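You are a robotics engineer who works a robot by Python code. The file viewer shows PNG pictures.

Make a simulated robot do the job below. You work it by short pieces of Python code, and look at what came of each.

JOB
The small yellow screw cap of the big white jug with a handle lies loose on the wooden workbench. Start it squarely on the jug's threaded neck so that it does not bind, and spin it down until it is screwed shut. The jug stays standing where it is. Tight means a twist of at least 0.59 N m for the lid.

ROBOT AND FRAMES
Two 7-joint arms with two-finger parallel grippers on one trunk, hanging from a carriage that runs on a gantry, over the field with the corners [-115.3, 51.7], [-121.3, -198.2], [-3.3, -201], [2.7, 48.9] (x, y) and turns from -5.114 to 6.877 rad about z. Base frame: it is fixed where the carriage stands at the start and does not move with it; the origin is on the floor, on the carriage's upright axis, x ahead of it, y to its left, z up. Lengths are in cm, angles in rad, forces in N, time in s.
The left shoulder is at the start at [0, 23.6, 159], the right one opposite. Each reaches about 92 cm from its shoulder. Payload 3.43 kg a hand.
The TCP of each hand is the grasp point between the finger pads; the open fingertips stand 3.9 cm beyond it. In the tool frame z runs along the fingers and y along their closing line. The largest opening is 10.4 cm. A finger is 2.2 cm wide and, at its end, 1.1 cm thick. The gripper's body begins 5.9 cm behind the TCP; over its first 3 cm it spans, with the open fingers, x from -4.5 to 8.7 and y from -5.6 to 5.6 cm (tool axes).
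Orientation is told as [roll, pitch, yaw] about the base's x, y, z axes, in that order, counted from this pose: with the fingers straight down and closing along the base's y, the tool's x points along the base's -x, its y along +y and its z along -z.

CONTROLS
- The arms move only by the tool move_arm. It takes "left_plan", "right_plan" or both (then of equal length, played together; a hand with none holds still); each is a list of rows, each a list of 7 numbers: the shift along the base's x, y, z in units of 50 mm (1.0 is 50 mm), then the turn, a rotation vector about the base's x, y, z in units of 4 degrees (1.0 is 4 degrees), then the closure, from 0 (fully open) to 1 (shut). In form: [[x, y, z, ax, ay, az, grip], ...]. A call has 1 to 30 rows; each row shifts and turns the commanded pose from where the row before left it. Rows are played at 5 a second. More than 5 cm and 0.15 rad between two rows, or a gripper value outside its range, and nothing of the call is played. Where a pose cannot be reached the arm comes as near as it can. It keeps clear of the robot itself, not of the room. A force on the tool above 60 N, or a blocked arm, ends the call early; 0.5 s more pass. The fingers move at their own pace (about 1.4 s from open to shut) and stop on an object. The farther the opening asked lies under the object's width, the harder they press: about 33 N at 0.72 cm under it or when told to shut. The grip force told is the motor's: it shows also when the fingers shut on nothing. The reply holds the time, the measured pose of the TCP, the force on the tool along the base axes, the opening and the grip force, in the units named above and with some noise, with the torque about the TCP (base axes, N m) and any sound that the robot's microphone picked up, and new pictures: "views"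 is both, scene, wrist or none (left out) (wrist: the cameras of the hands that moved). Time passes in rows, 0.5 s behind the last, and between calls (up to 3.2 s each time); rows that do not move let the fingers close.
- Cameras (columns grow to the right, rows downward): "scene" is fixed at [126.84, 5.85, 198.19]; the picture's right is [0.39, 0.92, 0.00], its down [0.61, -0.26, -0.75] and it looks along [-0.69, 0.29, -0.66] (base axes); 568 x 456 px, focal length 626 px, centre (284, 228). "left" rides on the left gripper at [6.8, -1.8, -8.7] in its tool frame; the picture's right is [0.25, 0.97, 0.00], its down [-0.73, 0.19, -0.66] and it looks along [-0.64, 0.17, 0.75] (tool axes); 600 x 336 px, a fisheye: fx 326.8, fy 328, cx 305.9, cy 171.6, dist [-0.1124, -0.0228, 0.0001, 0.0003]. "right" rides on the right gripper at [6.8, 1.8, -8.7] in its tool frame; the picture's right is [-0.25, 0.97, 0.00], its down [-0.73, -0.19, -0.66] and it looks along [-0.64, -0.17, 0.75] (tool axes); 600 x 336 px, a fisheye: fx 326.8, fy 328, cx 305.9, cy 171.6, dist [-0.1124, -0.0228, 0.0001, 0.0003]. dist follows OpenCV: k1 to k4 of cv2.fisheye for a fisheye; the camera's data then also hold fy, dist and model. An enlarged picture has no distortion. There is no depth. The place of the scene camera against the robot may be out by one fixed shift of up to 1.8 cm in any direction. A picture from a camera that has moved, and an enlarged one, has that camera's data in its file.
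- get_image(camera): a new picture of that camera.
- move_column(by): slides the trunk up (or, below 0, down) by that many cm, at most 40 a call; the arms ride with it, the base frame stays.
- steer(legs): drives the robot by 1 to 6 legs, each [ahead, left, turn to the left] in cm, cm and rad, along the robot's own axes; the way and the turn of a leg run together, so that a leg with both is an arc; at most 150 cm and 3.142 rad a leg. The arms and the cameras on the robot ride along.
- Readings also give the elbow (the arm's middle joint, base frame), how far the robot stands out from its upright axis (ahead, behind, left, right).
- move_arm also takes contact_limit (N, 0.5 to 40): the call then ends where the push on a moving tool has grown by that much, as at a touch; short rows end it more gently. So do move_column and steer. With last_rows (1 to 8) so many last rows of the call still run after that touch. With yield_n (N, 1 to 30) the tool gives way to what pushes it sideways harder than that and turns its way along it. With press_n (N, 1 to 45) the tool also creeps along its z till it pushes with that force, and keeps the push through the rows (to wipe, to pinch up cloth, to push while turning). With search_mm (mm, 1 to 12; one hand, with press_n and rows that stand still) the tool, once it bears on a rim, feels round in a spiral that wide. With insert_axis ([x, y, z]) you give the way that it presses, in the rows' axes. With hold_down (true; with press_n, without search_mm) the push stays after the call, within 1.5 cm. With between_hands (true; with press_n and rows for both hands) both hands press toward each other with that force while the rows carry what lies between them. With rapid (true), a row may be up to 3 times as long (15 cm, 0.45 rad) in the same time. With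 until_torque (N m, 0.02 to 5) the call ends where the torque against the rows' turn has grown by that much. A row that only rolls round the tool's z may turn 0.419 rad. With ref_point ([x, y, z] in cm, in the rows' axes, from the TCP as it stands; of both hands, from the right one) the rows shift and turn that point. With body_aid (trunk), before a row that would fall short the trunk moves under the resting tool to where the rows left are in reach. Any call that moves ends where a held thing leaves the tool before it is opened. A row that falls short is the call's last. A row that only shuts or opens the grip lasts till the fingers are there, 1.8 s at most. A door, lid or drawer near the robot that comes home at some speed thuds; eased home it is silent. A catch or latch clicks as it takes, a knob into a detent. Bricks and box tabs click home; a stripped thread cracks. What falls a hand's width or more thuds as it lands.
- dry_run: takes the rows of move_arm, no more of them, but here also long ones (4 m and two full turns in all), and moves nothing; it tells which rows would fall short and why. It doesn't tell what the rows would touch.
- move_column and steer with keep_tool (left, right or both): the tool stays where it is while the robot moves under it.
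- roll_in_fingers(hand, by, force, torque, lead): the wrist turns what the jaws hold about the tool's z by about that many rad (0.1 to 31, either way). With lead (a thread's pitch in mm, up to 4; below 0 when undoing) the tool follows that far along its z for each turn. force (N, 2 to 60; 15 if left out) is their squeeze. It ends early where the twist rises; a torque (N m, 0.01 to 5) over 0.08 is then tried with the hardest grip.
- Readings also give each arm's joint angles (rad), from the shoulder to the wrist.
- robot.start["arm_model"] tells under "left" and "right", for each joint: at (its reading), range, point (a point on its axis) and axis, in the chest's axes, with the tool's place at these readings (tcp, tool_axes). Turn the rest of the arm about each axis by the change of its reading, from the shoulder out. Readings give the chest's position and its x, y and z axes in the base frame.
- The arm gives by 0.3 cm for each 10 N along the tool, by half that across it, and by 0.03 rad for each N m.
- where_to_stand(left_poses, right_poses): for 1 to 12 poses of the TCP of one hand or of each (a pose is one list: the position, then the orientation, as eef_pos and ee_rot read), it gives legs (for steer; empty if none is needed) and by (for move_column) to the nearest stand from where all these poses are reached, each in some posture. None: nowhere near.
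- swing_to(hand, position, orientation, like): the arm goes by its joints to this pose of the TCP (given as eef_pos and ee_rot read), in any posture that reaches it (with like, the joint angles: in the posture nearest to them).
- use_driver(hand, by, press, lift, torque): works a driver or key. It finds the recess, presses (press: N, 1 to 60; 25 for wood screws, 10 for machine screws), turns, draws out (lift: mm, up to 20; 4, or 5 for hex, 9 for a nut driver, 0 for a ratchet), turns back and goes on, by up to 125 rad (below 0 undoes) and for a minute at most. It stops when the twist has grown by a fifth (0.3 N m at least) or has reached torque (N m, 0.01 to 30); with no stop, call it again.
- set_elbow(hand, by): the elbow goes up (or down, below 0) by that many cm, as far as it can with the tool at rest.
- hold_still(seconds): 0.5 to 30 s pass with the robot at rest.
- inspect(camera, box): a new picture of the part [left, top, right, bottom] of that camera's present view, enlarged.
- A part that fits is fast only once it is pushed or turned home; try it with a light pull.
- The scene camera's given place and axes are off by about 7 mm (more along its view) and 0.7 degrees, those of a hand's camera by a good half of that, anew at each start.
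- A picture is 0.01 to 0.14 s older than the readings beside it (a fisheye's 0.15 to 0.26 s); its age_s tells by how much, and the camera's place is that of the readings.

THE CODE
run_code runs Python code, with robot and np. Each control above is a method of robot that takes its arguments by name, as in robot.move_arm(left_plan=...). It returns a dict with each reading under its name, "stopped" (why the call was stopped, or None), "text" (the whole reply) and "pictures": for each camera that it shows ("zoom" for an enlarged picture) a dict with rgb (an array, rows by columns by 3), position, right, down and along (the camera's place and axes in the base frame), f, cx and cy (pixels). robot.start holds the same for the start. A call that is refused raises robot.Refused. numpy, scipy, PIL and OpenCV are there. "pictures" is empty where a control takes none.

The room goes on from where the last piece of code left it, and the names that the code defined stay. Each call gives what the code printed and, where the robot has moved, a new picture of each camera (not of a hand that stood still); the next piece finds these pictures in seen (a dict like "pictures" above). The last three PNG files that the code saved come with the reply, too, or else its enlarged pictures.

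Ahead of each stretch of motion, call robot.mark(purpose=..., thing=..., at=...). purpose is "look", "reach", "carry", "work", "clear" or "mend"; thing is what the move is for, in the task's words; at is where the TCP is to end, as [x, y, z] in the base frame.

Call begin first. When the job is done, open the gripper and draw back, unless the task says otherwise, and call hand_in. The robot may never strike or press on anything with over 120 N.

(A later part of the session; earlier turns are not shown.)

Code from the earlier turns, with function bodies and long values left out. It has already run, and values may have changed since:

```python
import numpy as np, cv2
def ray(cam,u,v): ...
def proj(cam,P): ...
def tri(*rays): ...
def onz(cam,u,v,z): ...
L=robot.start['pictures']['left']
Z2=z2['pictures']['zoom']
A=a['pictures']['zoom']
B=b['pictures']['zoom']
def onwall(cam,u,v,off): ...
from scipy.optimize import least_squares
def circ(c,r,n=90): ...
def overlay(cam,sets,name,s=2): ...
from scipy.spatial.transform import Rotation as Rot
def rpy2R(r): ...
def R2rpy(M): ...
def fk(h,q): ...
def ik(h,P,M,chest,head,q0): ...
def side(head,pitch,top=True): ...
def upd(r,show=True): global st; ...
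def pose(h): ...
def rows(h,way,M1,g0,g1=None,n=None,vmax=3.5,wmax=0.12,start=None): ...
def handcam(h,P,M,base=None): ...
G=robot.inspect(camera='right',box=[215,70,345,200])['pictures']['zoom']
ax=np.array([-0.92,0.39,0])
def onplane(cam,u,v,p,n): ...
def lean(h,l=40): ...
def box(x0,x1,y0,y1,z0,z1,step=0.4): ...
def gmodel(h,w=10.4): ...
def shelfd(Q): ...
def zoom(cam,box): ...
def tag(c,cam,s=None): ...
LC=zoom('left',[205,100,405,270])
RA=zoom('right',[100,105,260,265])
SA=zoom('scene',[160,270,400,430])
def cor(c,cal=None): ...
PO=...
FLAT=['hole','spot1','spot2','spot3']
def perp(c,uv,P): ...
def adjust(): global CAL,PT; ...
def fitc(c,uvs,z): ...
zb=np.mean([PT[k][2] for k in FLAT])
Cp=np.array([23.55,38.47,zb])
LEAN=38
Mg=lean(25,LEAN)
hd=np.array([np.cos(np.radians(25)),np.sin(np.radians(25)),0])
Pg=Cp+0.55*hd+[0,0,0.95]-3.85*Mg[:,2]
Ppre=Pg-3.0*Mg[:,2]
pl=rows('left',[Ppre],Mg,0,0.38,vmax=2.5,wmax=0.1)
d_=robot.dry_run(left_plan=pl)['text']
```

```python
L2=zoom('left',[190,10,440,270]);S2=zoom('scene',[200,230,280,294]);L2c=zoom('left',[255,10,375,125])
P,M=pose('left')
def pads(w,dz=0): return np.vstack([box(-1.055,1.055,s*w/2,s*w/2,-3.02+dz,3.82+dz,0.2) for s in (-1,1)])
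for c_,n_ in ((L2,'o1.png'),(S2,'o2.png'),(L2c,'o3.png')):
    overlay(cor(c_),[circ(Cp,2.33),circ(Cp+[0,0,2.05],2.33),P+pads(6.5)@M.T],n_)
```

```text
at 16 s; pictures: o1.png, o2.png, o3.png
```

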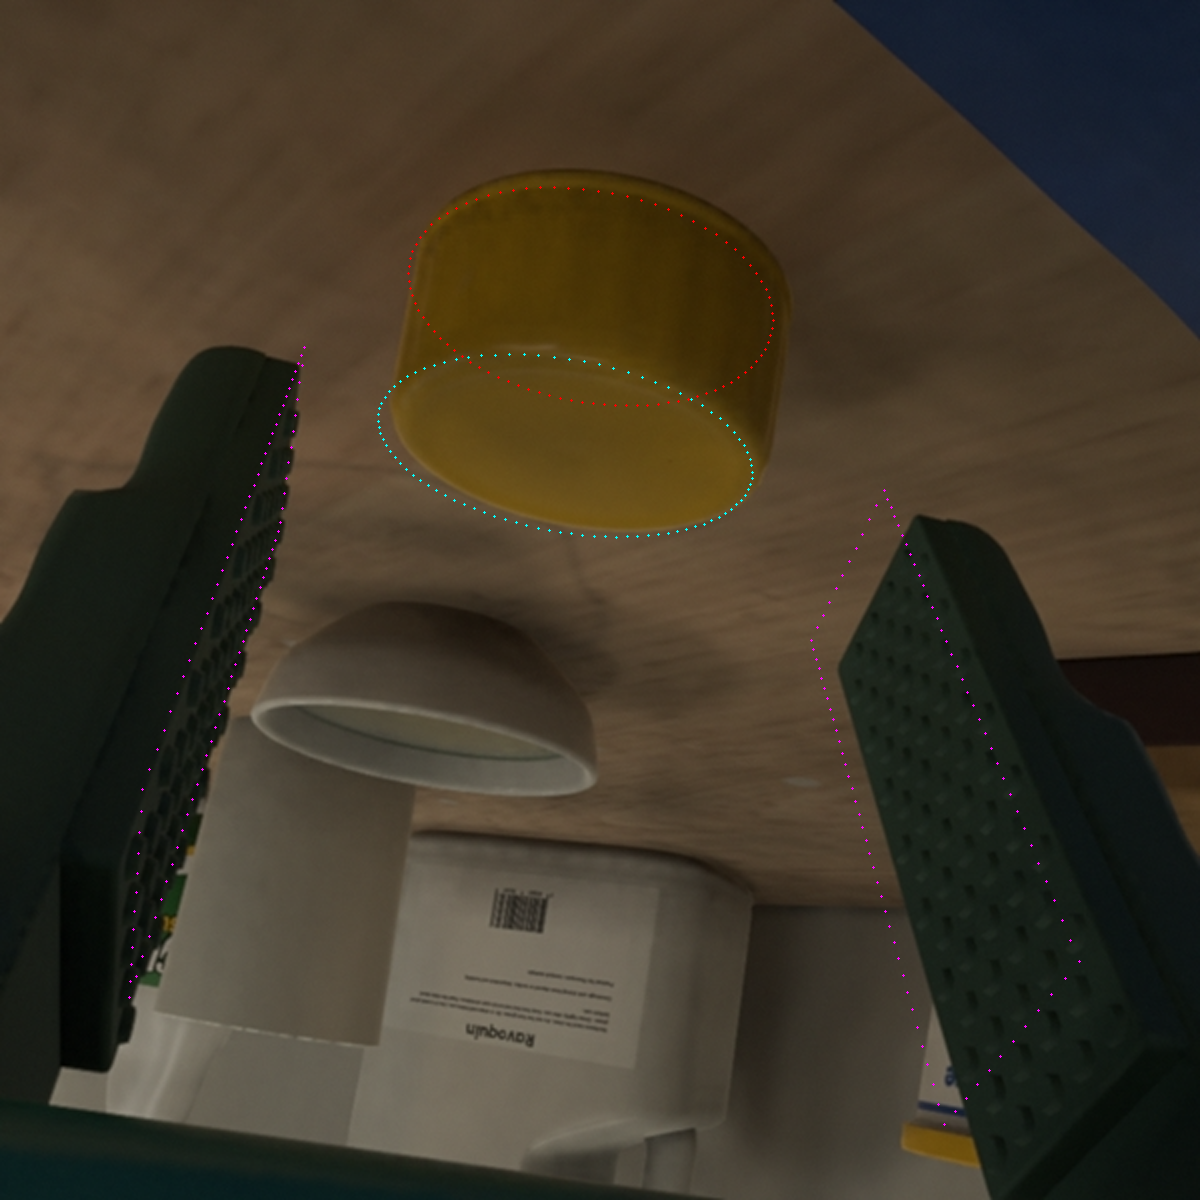

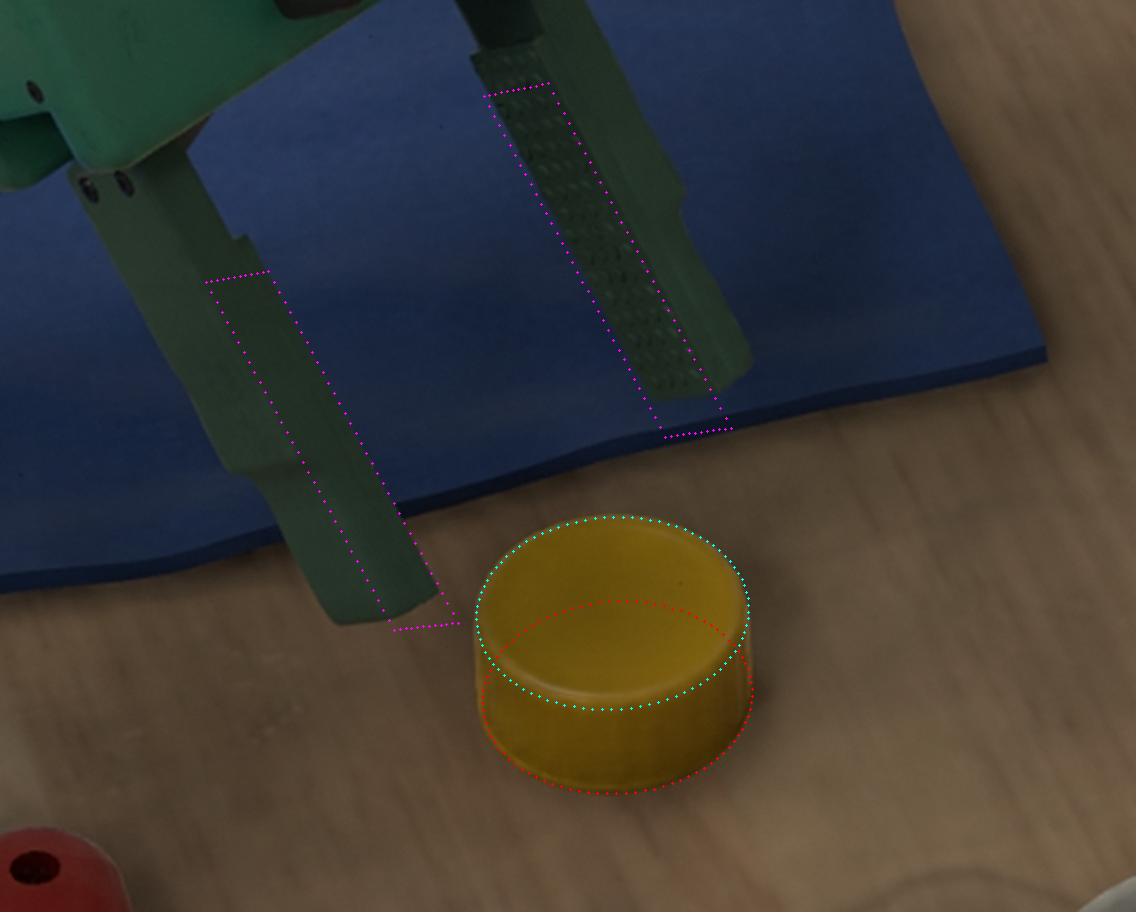

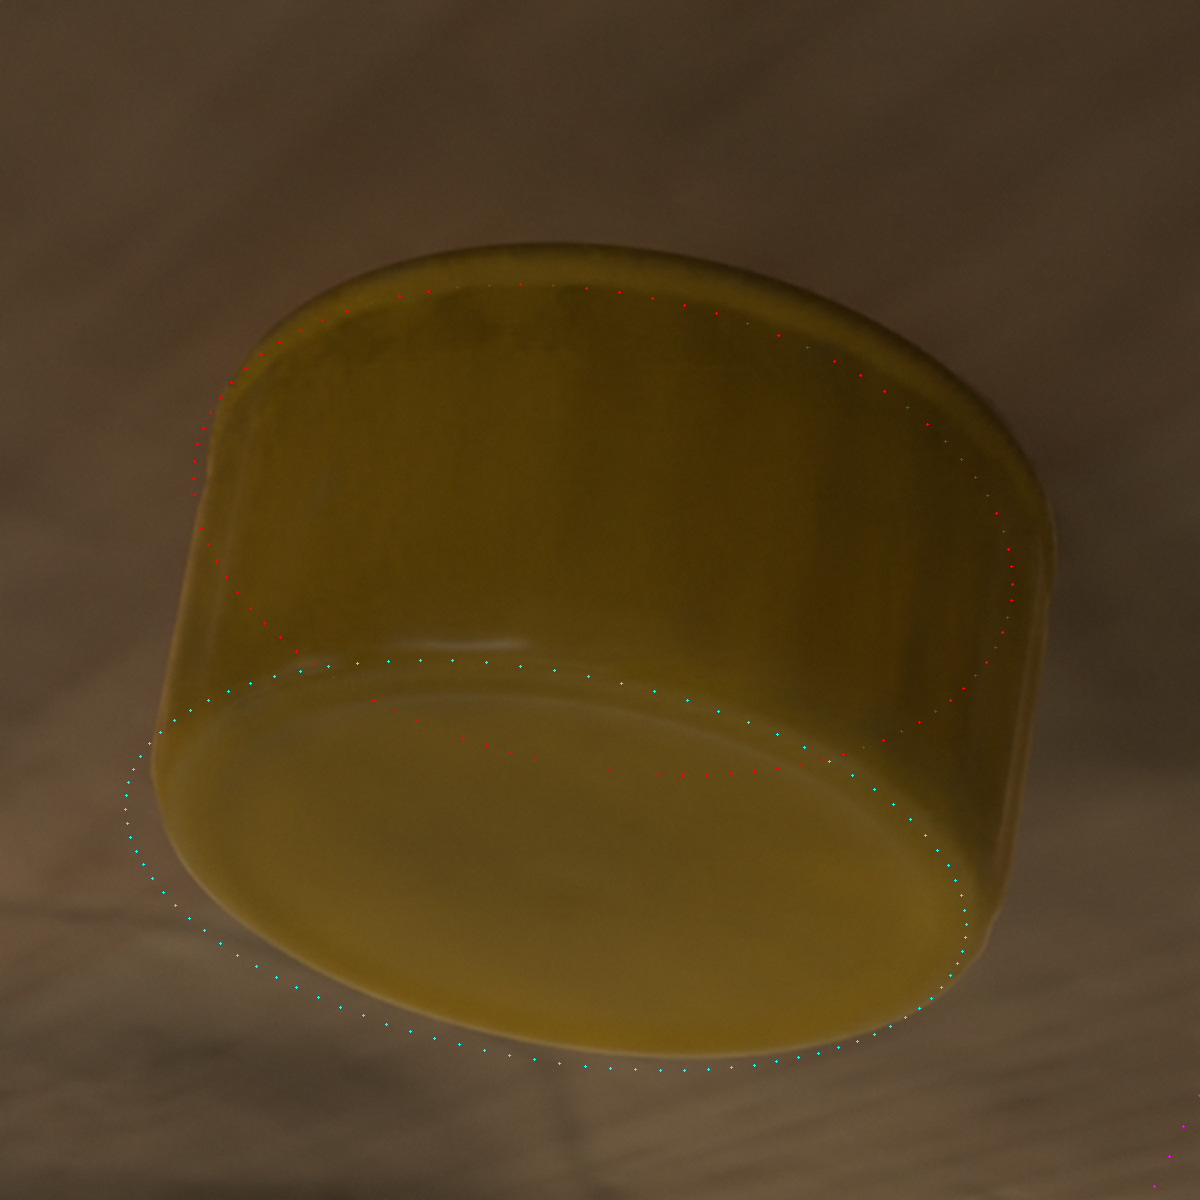

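```python
TL2=L2['tool']
def d_circle(c,uv,C,r,n=np.array([0,0,1.])):
    p=onplane(c,*uv,C,n);o,d=ray(c,*uv);v=p-C;rr=np.linalg.norm(v);t=np.cross(n,v/rr)
    m=np.cross(t,d);m/=np.linalg.norm(m)
    return (rr-r)*abs(m@v/rr)
def d_side(c,uv,C,r,n=np.array([0,0,1.])):
    o,d=ray(c,*uv);m=np.cross(n,d);m/=np.linalg.norm(m);return abs(m@(C-o))-r
c=cor(L2c)
bot=np.array([(230,385),(300,308),(400,262),(550,241),(700,260),(850,310),(980,398),(1040,480)])/2
top=np.array([(200,882),(350,980),(500,1033),(700,1057),(880,1030)])/2
sd=np.array([(180,620),(1030,740)])/2
def res(x):
    C=x[:3];return [d_circle(c,u,C,x[3]) for u in bot]+[d_circle(c,u,C+[0,0,x[4]],x[3]-0.12) for u in top]+[d_side(c,u,C,x[3]) for u in sd]+[(x[3]-2.35)*3]
s=least_squares(res,np.r_[Cp,2.35,2.05]);print(s.x,s.fun)
Cfit=s.x[:3]
c=cor(L2)
def res(x):
    return np.concatenate([perp(c,np.array(uv)/2,TL2[0]+TL2[1]@[sx*1.055,sy*3.25+x[1],(3.82 if t else -3.02)+x[0]])[0] for uv,sx,sy,t in (((301,365),1,-1,1),((916,514),1,1,1),((838,667),-1,1,1),((1142,1048),1,1,0),((110,1072),-1,-1,0))])
s=least_squares(res,[0,0]);print(s.x,np.abs(s.fun).max())
```

```text
[23.265 38.465 87.893  2.35   2.136] [ 0.005  0.004  0.007  0.01  -0.006 -0.007 -0.007 -0.002  0.008 -0.028
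 -0.007  0.007  0.024 -0.008 -0.004 -0.   ]
[-0.642  0.138] 0.10735324046572225
at 16 s; pictures: none, as the robot has not moved
```

```python
for c_ in (L,L2):print(c_['tool'][1].T@(c_['position']-c_['tool'][0]),c_['tool'][1].T@c_['along'])
Cp=np.array([23.42,38.43,87.93])
Pg=Cp+0.55*hd+[0,0,1.15]-2.88*Mg[:,2];print(Pg)
pl=rows('left',[Pg],Mg,0.38,0.44,n=7)
robot.mark(purpose='reach',thing='the small yellow screw cap',at=list(map(float,Pg)))
r=upd(robot.move_arm(left_plan=pl,contact_limit=6))
if not r['stopped']:
    r=upd(robot.move_arm(left_plan=[[0,0,0,0,0,0,1]]))
L3=zoom('left',[215,30,415,230]);S3=zoom('scene',[200,230,280,294])
```

```text
[ 6.739 -1.826 -8.7  ] [-0.638  0.164  0.753]
[ 6.876 -1.8   -8.783] [-0.635  0.169  0.754]
[22.311 37.913 91.349]
t: 18.5
left_eef_pos: [22.21, 37.72, 91.31]
left_ee_rot: [0.008, -0.669, 0.435]
left_contact_force: [-0.3, 0.0, 0.9]
left_ft_torque: [0.0, 0.02, 0.03]
left_grip_width: 5.76
left_grip_force: 0.0
left_joint angles: [-1.304, -0.056, -0.229, 1.433, -0.192, -1.614, 2.447]
left_elbow: [1.64, 63.7, 127.17]
right_eef_pos: [47.79, 13.71, 125.9]
right_ee_rot: [-3.139, 1.436, 1.044]
right_contact_force: [-0.3, 0.2, 0.3]
right_ft_torque: [0.0, -0.01, 0.01]
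right_grip_width: 10.42
right_grip_force: 0.1
right_joint angles: [0.501, -0.195, 0.323, 1.405, 2.309, -1.881, 2.131]
right_elbow: [4.28, 13.52, 128.51]
left joints allow a turn about the tool's z of: [5.411, -0.524]
trunk travel left (down, up): [-61.1, 2.9]
robot x, y, heading: [2.34, 38.42, -0.008]
stands out: [53.3, 10.6, 33.0, 49.2]
chest position: [2.12, 38.33, 159.79]
chest axes: [[1.0, -0.0044, 0.0], [0.0044, 1.0, 0.0], [0.0, 0.0, 1.0]]
t: 19.8
left_eef_pos: [22.21, 37.72, 91.31]
left_ee_rot: [0.008, -0.669, 0.435]
left_contact_force: [-0.1, -0.2, -0.3]
left_mean force: [-0.09, -0.14, -0.02]
left_ft_torque: [-0.01, -0.05, 0.01]
left_grip_width: 4.74
left_grip_force: 31.5
left_joint angles: [-1.304, -0.056, -0.229, 1.433, -0.192, -1.614, 2.447]
left_elbow: [1.64, 63.7, 127.17]
right_eef_pos: [47.79, 13.71, 125.9]
right_ee_rot: [-3.139, 1.436, 1.044]
right_contact_force: [0.0, -0.1, 0.7]
right_mean force: [-0.32, 0.23, 0.16]
right_ft_torque: [0.01, 0.03, 0.01]
right_grip_width: 10.42
right_grip_force: 0.2
right_joint angles: [0.501, -0.195, 0.323, 1.405, 2.309, -1.881, 2.131]
right_elbow: [4.28, 13.52, 128.51]
left joints allow a turn about the tool's z of: [5.411, -0.524]
trunk travel left (down, up): [-61.1, 2.9]
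robot x, y, heading: [2.34, 38.42, -0.008]
stands out: [53.3, 10.6, 33.0, 49.2]
chest position: [2.12, 38.33, 159.79]
chest axes: [[1.0, -0.0044, 0.0], [0.0044, 1.0, 0.0], [0.0, 0.0, 1.0]]
at 20 s; pictures: scene, left, 043_zoom.png, 044_zoom.png
```

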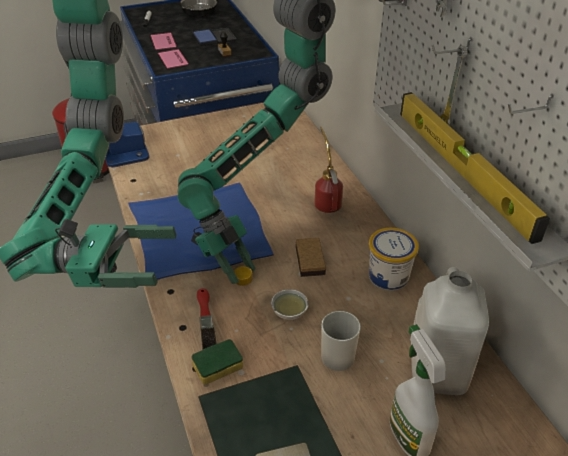

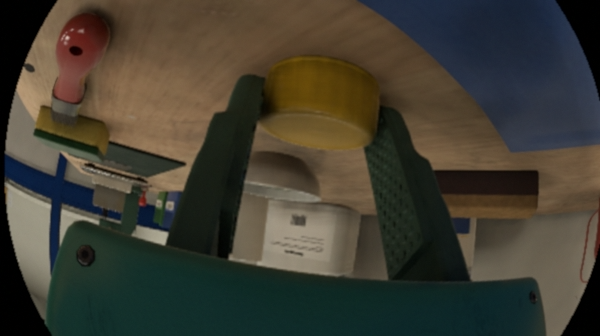

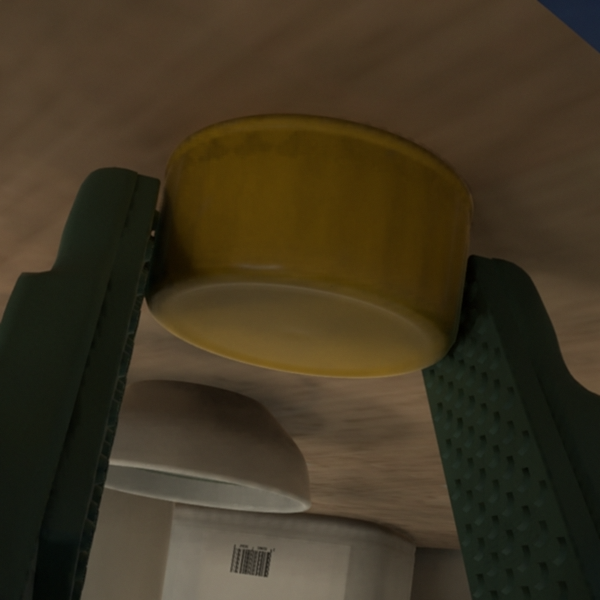

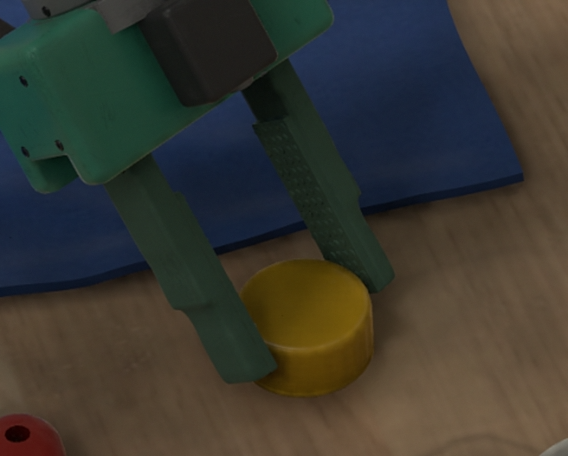

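```python
Pgr,Mgr=pose('left')
c=cor(L3)
bot=np.array([(175,151),(200,130),(240,117),(280,113),(330,117),(380,128),(430,152),(462,180)])
top=np.array([(165,328),(220,356),(290,373),(360,378),(410,374)])
sd=np.array([(470,240)])
def fitcap(c,bot,top,sd,x0,r=2.37):
    def res(x):
        return [d_circle(c,u,x[:3],r) for u in bot]+[d_circle(c,u,x[:3]+[0,0,x[3]],r-0.12) for u in top]+[d_side(c,u,x[:3],r) for u in sd]
    s=least_squares(res,np.r_[x0,2.1]);return s.x,s.fun
x,f_=fitcap(c,bot,top,sd,Cp);print(x,f_)
cap_t=Mgr.T@(x[:3]-Pgr);up_t=Mgr.T@[0,0,1.];print(cap_t,up_t)
def Rz(a):return Rot.from_euler('z',a,degrees=True).as_matrix()
N=PT['neck'].copy()
M1=Rz(55)@Mgr
Pt=N+[-0.6,-3.5,2.2]-M1@cap_t
way=[Pgr+[1.2,0.6,7],[38,47,113.5],Pt]
pl=rows('left',way,M1,1,1,n=24);print(Pt)
d_=robot.dry_run(left_plan=pl)['text'];print(d_)
if 'every row' in d_:
    robot.mark(purpose='carry',thing='the small yellow screw cap',at=list(map(float,Pt)))
    r=upd(robot.move_arm(left_plan=pl))
```

```text
[23.544 38.462 87.892  2.183] [-0.005  0.005  0.008  0.01   0.     0.005 -0.014 -0.015 -0.009 -0.001
  0.003 -0.005  0.011  0.01 ]
[0.925 0.082 3.626] [-0.62   0.006 -0.784]
[ 62.385  63.902 119.132]
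every row is in reach
t: 25.1
left_eef_pos: [62.52, 64.01, 119.16]
left_ee_rot: [0.009, -0.666, 1.391]
left_contact_force: [-0.5, -0.1, -0.6]
left_ft_torque: [0.02, -0.04, 0.02]
left_grip_width: 4.74
left_grip_force: 31.8
left_joint angles: [-0.182, 0.599, 0.003, 1.093, 0.031, -2.072, 2.201]
left_elbow: [23.29, 58.16, 135.07]
right_eef_pos: [47.79, 13.71, 125.89]
right_ee_rot: [-3.137, 1.436, 1.047]
right_contact_force: [-0.3, 0.1, -1.3]
right_ft_torque: [0.0, 0.01, -0.02]
right_grip_width: 10.42
right_grip_force: 0.1
right_joint angles: [0.501, -0.195, 0.323, 1.405, 2.309, -1.881, 2.131]
right_elbow: [4.28, 13.52, 128.51]
left joints allow a turn about the tool's z of: [5.061, -0.698]
trunk travel left (down, up): [-61.1, 2.9]
robot x, y, heading: [2.34, 38.42, -0.008]
stands out: [65.6, 10.6, 31.8, 49.2]
chest position: [2.11, 38.33, 159.79]
chest axes: [[1.0, -0.0044, 0.0], [0.0044, 1.0, 0.0], [0.0, 0.0, 1.0]]
at 25 s; pictures: scene, left
```

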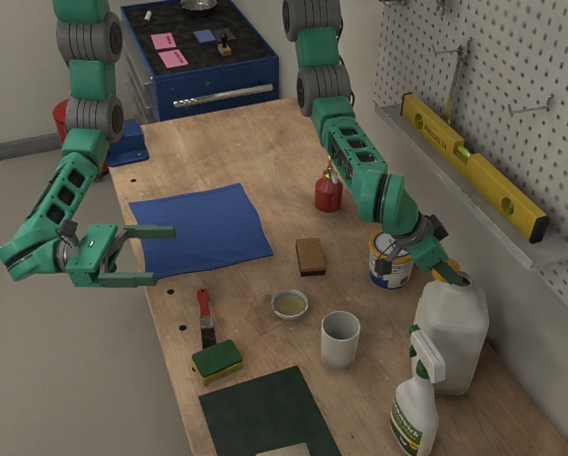

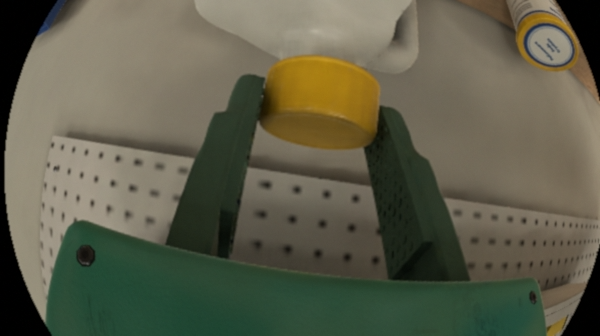

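```python
L4=zoom('left',[215,30,415,230]);S4=zoom('scene',[415,238,495,302]);R4=zoom('right',[225,45,295,115])
```

```text
at 25 s; pictures: 049_zoom.png, 050_zoom.png, 051_zoom.png
```

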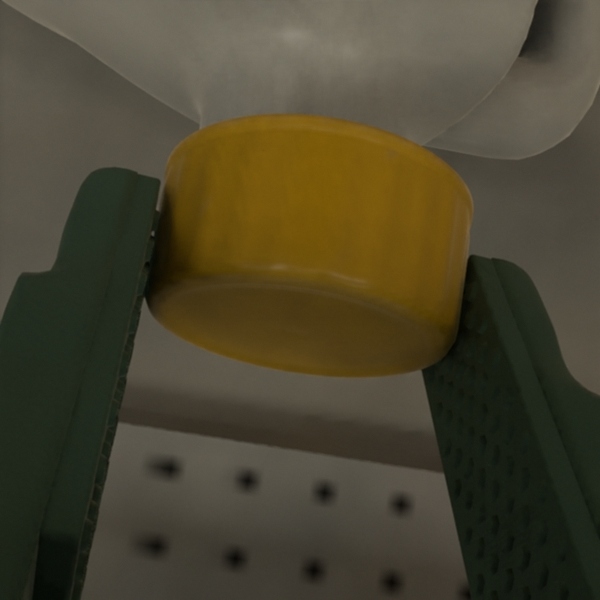

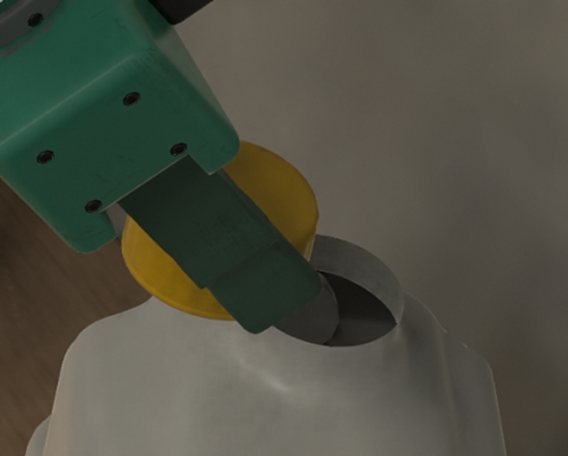

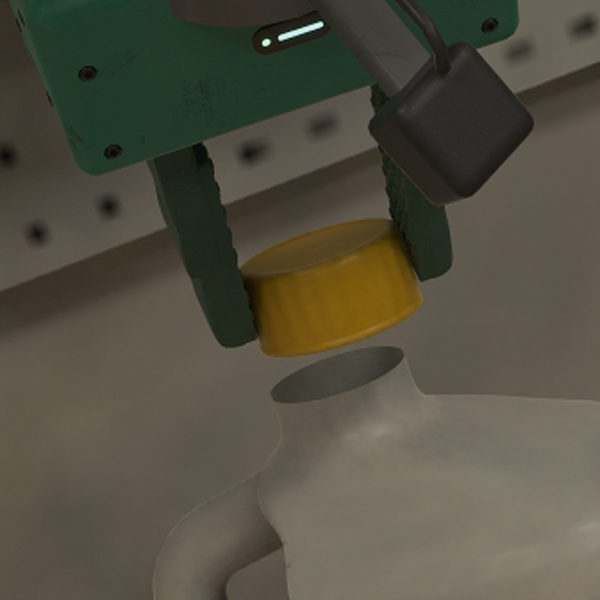

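```python
P,M=pose('left');Cb=P+M@cap_t;print(Cb,M@up_t)
for c_,n_ in ((L4,'o1.png'),(S4,'o2.png'),(R4,'o3.png')):
    overlay(cor(c_),[circ(Cb,2.37),circ(Cb+[0,0,2.18],2.25),circ(N,2.1),circ(N-[0,0,1.2],2.1)],n_)
```

```text
[ 62.678  65.518 115.738] [0.001 0.003 1.   ]
at 25 s; pictures: o1.png, o2.png, o3.png
```

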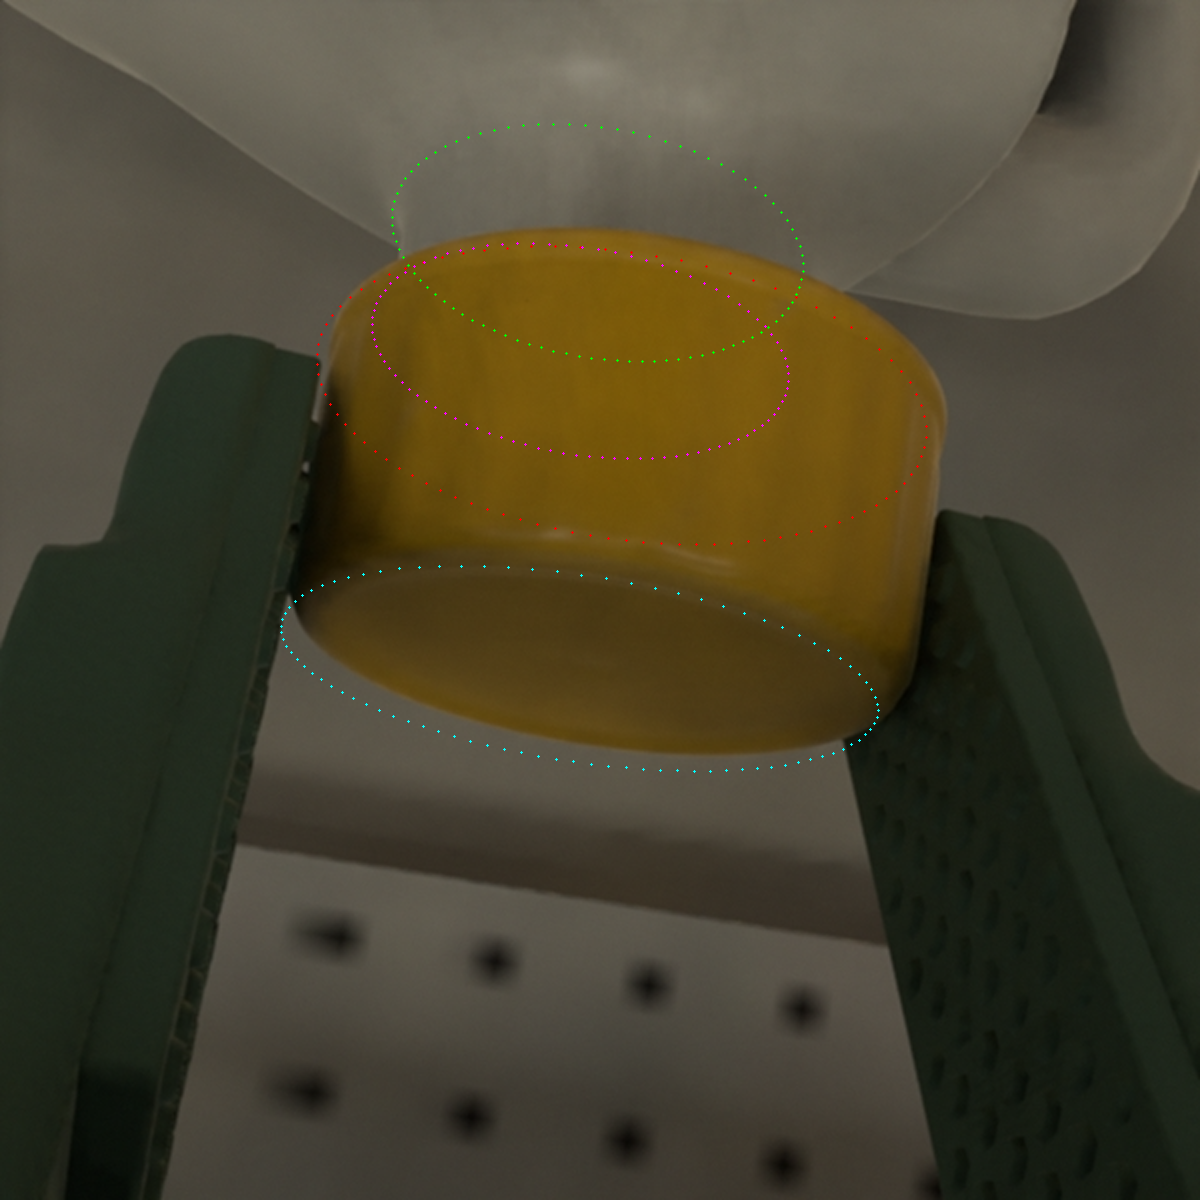

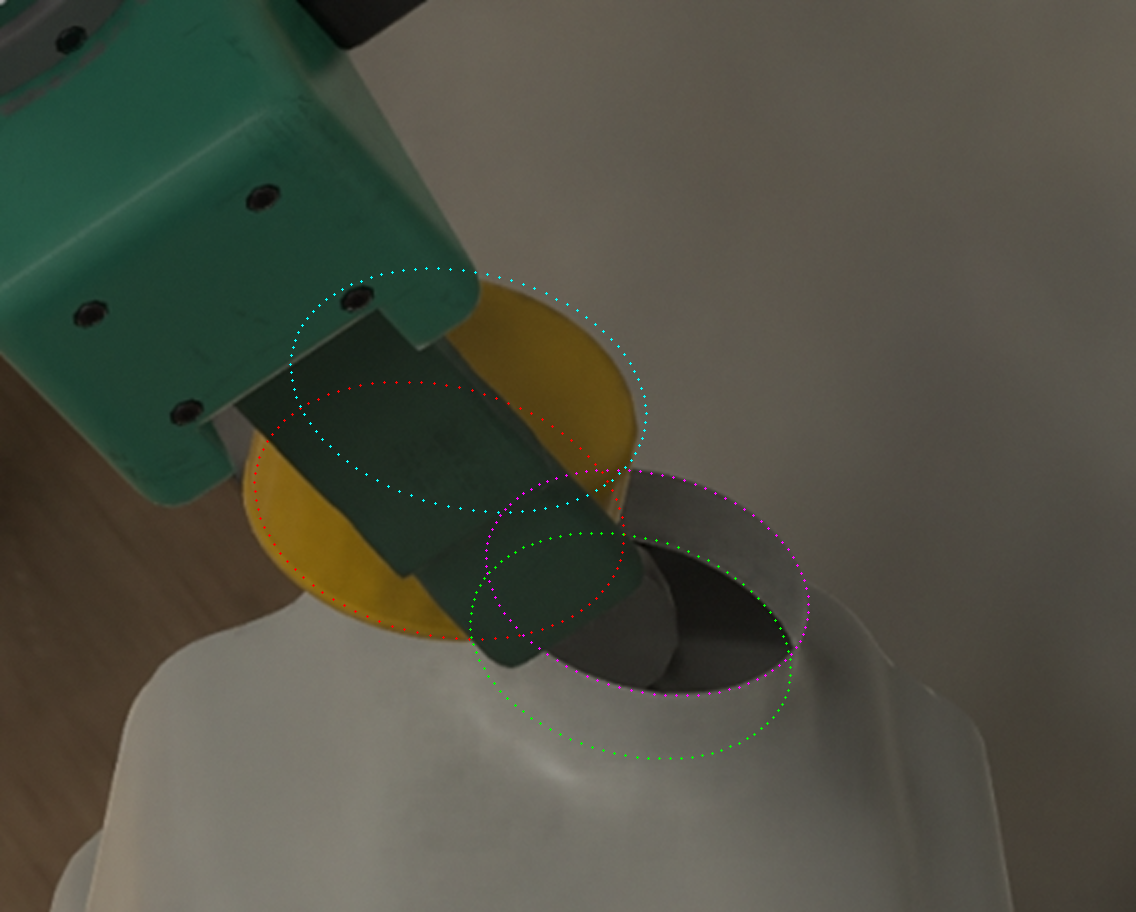

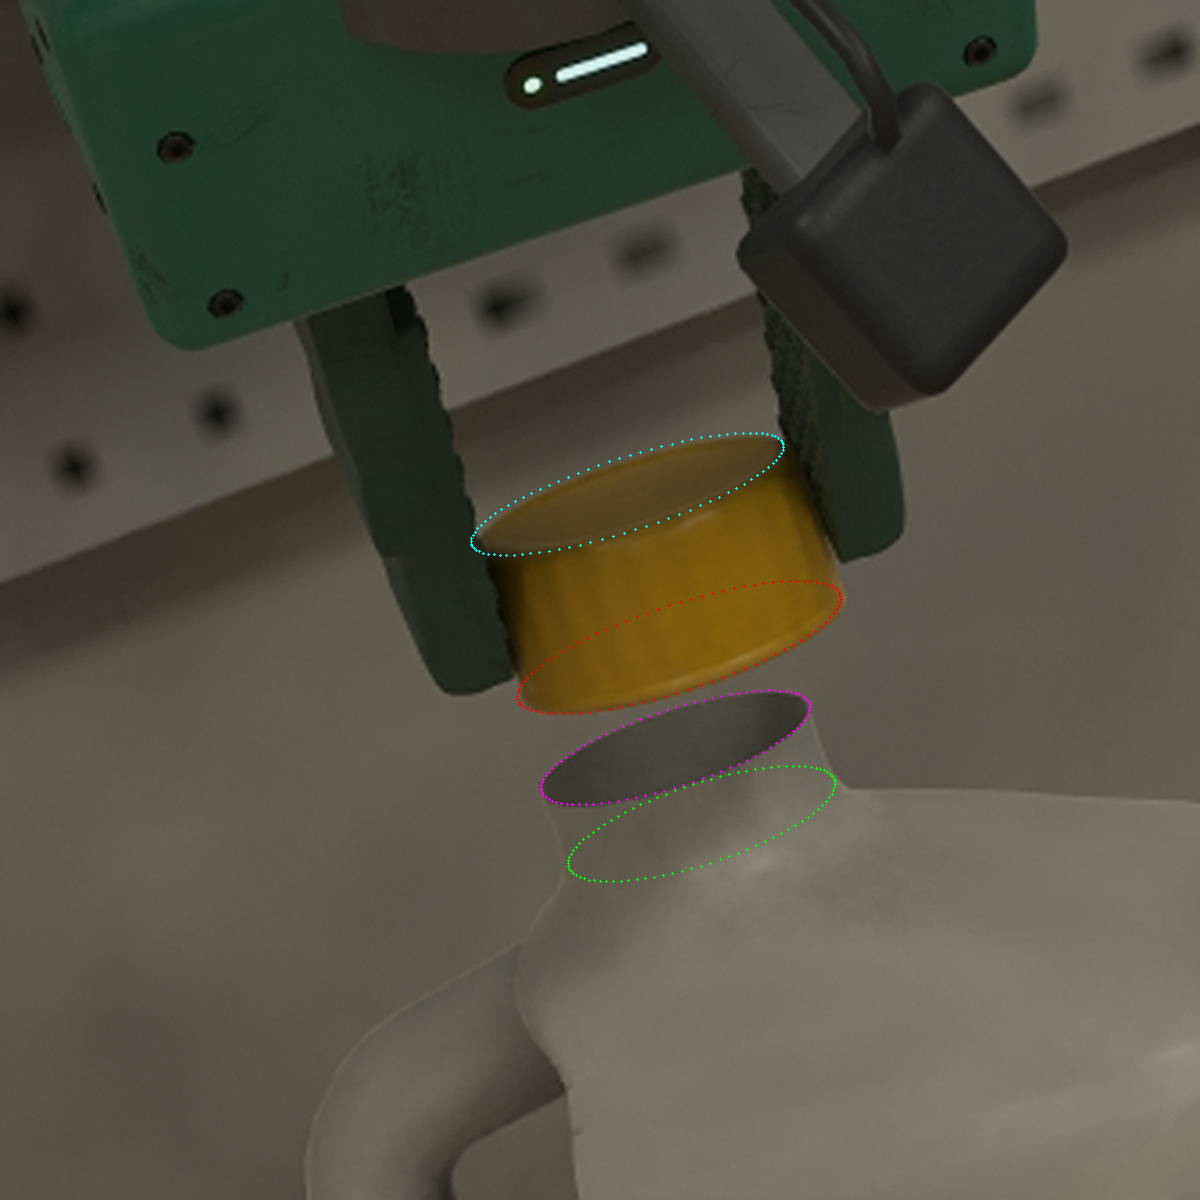

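```python
def brief(r,hs=('left','right')):
    upd(r,False)
    keep=('t:',)+tuple(f'{h}_{k}' for h in hs for k in ('eef','ee_','contact','mean','ft','grip','joint'))
    skip=('left_','right_','trunk travel','robot x','stands out','chest axes','left joints allow','right joints allow')
    print(' | '.join(l for l in r['text'].split('\n') if l.startswith(keep) or not l.startswith(skip)));print('stopped:',r['stopped'])
    return r
Hc=N+6.9*ax;Hc[2]=104.8
Mh=side(np.radians(65),np.radians(2))
Ppre=Hc-9.5*Mh[:,2]+[0,0,1.0]
robot.mark(purpose='reach',thing='the big white jug with a handle',at=list(map(float,Hc-1.5*Mh[:,2])))
r=brief(robot.move_column(by=-17,keep_tool='left'))
pl=rows('right',[[46.5,42,108.5],Ppre],Mh,0,0.66,n=20);print(Hc,Ppre)
d_=robot.dry_run(right_plan=pl)['text'];print(d_)
if 'every row' in d_ and not r['stopped']:
    r=brief(robot.move_arm(right_plan=pl))
```

```text
t: 28.1 | left_eef_pos: [62.49, 64.17, 119.26] | left_ee_rot: [0.009, -0.666, 1.391] | left_contact_force: [0.1, 0.3, -0.9] | left_ft_torque: [-0.01, -0.02, 0.01] | left_grip_width: 4.74 | left_grip_force: 31.9 | left_joint angles: [-0.182, 0.686, 0.094, 1.292, 0.326, -2.595, 2.309] | right_eef_pos: [47.89, 13.75, 109.0] | right_ee_rot: [-3.138, 1.435, 1.042] | right_contact_force: [-0.3, 1.0, -0.1] | right_ft_torque: [0.0, -0.02, 0.03] | right_grip_width: 10.42 | right_grip_force: 0.1 | right_joint angles: [0.501, -0.206, 0.342, 1.396, 2.309, -1.881, 2.133] | chest position: [2.08, 38.23, 142.61]
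stopped: None
[ 56.794  71.612 104.8  ] [ 52.782  63.007 106.132]
every row is in reach
t: 32.6 | left_eef_pos: [62.43, 64.03, 119.13] | left_ee_rot: [0.009, -0.666, 1.391] | left_contact_force: [-0.3, -0.4, -0.5] | left_ft_torque: [-0.01, -0.04, 0.01] | left_grip_width: 4.74 | left_grip_force: 31.6 | left_joint angles: [-0.182, 0.686, 0.094, 1.292, 0.325, -2.594, 2.307] | right_eef_pos: [52.91, 62.92, 106.21] | right_ee_rot: [0.067, 1.537, -1.935] | right_contact_force: [0.6, -0.2, -0.6] | right_ft_torque: [0.06, 0.01, -0.02] | right_grip_width: 3.56 | right_grip_force: 0.0 | right_joint angles: [-0.604, 0.192, 0.265, 1.023, 1.815, -0.627, 1.611] | chest position: [2.08, 38.23, 142.63]
stopped: None
at 33 s; pictures: scene, right
```

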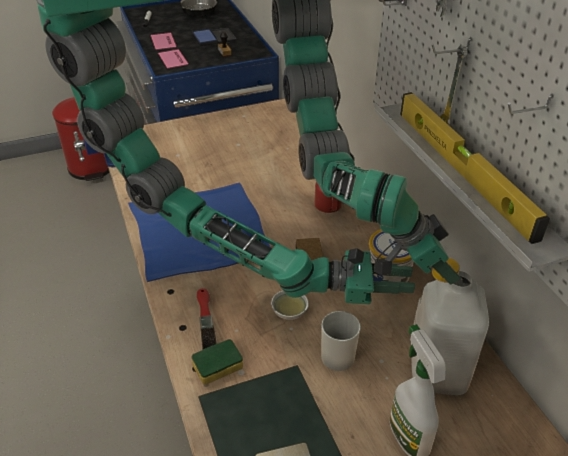

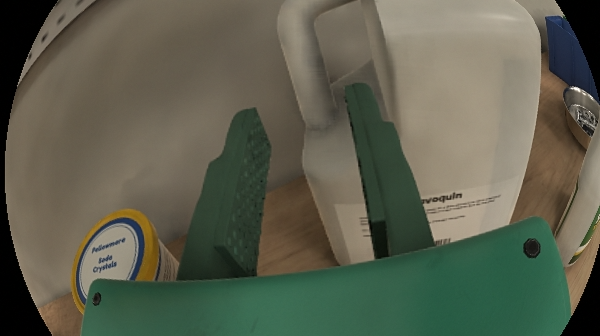

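```python
R5=zoom('right',[240,0,430,160]);R5b=zoom('right',[270,0,560,280]);L5=zoom('left',[340,0,450,100])
print(cor(R5)['position'])
```

```text
[ 50.672  54.337 113.271]
at 33 s; pictures: 056_zoom.png, 057_zoom.png, 058_zoom.png
```

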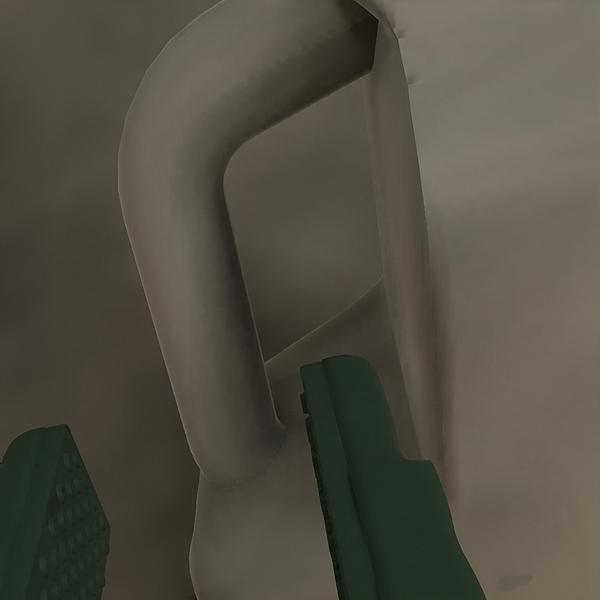

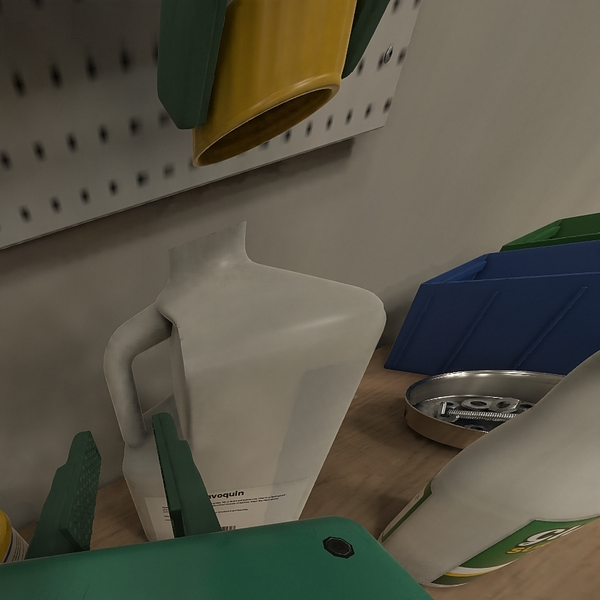

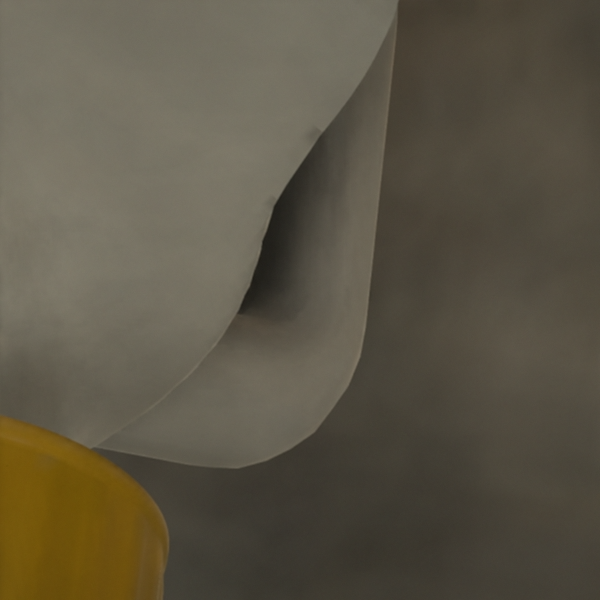

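```python
obs=[(R5,(127,232)),(R5,(155,325)),(R5,(186,425)),(R5,(227,205)),(R5,(247,295)),(R5,(270,390)),(L5,(370,290)),(L5,(380,190)),(L5,(391,80))]
def res(x):
    n=np.array([ax[0]*x[3],ax[1]*x[3],1]);n/=np.linalg.norm(n)
    return [d_side(cor(c_),uv,np.array([x[0],x[1],105.5]),x[2],n) for c_,uv in obs]
s=least_squares(res,[56.8,71.6,1.15,0]);print(s.x,s.fun)
Hc=np.array([s.x[0],s.x[1],105.3]);ax2=(Hc-N)*[1,1,0];print(np.linalg.norm(ax2));ax2/=np.linalg.norm(ax2);nn2=np.array([ax2[1],-ax2[0],0]);print(ax2,np.degrees(np.arctan2(nn2[1],nn2[0])))
for uv in ((235,152),(362,78),(372,180),(383,272),(283,430),(200,472)):
    p=onplane(cor(R5),*uv,N,nn2);print(uv,p,round((p-N)@ax2,2))
for uv in ((372,180),(383,272),(400,380)):
  for off in (-4,-2,2):
    p=onplane(cor(R5),*uv,N+off*nn2,nn2);print(uv,off,p,round((p-N)@ax2,2))
for uv in ((210,260),(225,305)):
  for off in (-4,-2):
    p=onplane(cor(G),*uv,N+off*nn2,nn2);print('G',uv,off,p,round((p-N)@ax2,2))
P,M=pose('right')
overlay(cor(R5),[circ(Hc,s.x[2]),P+pads(3.56,-1.12)@M.T],'o1.png')
P,M=pose('left');Cb=P+M@cap_t
overlay(cor(R5b),[circ(Cb,2.37),circ(N,2.1)],'o2.png')
```

```text
[56.99  72.644  1.155 -0.005] [-0.007  0.006  0.001 -0.013 -0.016  0.029 -0.027 -0.001  0.028]
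7.1910856255776245
[-0.855  0.518 -0.   ] 58.81447914864672
(235, 152) [ 58.337  71.829 108.144] 5.62
(362, 78) [ 60.668  70.419 108.881] 2.89
(372, 180) [ 60.642  70.434 106.957] 2.92
(383, 272) [ 60.652  70.428 104.937] 2.91
(283, 430) [ 58.087  71.98  101.246] 5.91
(200, 472) [ 55.932  73.285 100.339] 8.43
(372, 180) -4 [ 58.536  67.033 108.291] 2.96
(372, 180) -2 [ 59.589  68.734 107.624] 2.94
(372, 180) 2 [ 61.695  72.134 106.29 ] 2.9
(383, 272) -4 [ 58.544  67.028 106.698] 2.95
(383, 272) -2 [ 59.598  68.728 105.818] 2.93
(383, 272) 2 [ 61.706  72.128 104.057] 2.89
(400, 380) -4 [ 58.62   66.982 104.477] 2.86
(400, 380) -2 [ 59.685  68.675 103.299] 2.83
(400, 380) 2 [ 61.814  72.062 100.943] 2.76
G (210, 260) -4 [ 58.725  66.919 107.462] 2.74
G (210, 260) -2 [ 59.193  68.973 106.667] 3.41
G (225, 305) -4 [ 58.65   66.964 105.037] 2.83
G (225, 305) -2 [ 59.116  69.02  104.162] 3.5
at 33 s; pictures: o1.png, o2.png
```

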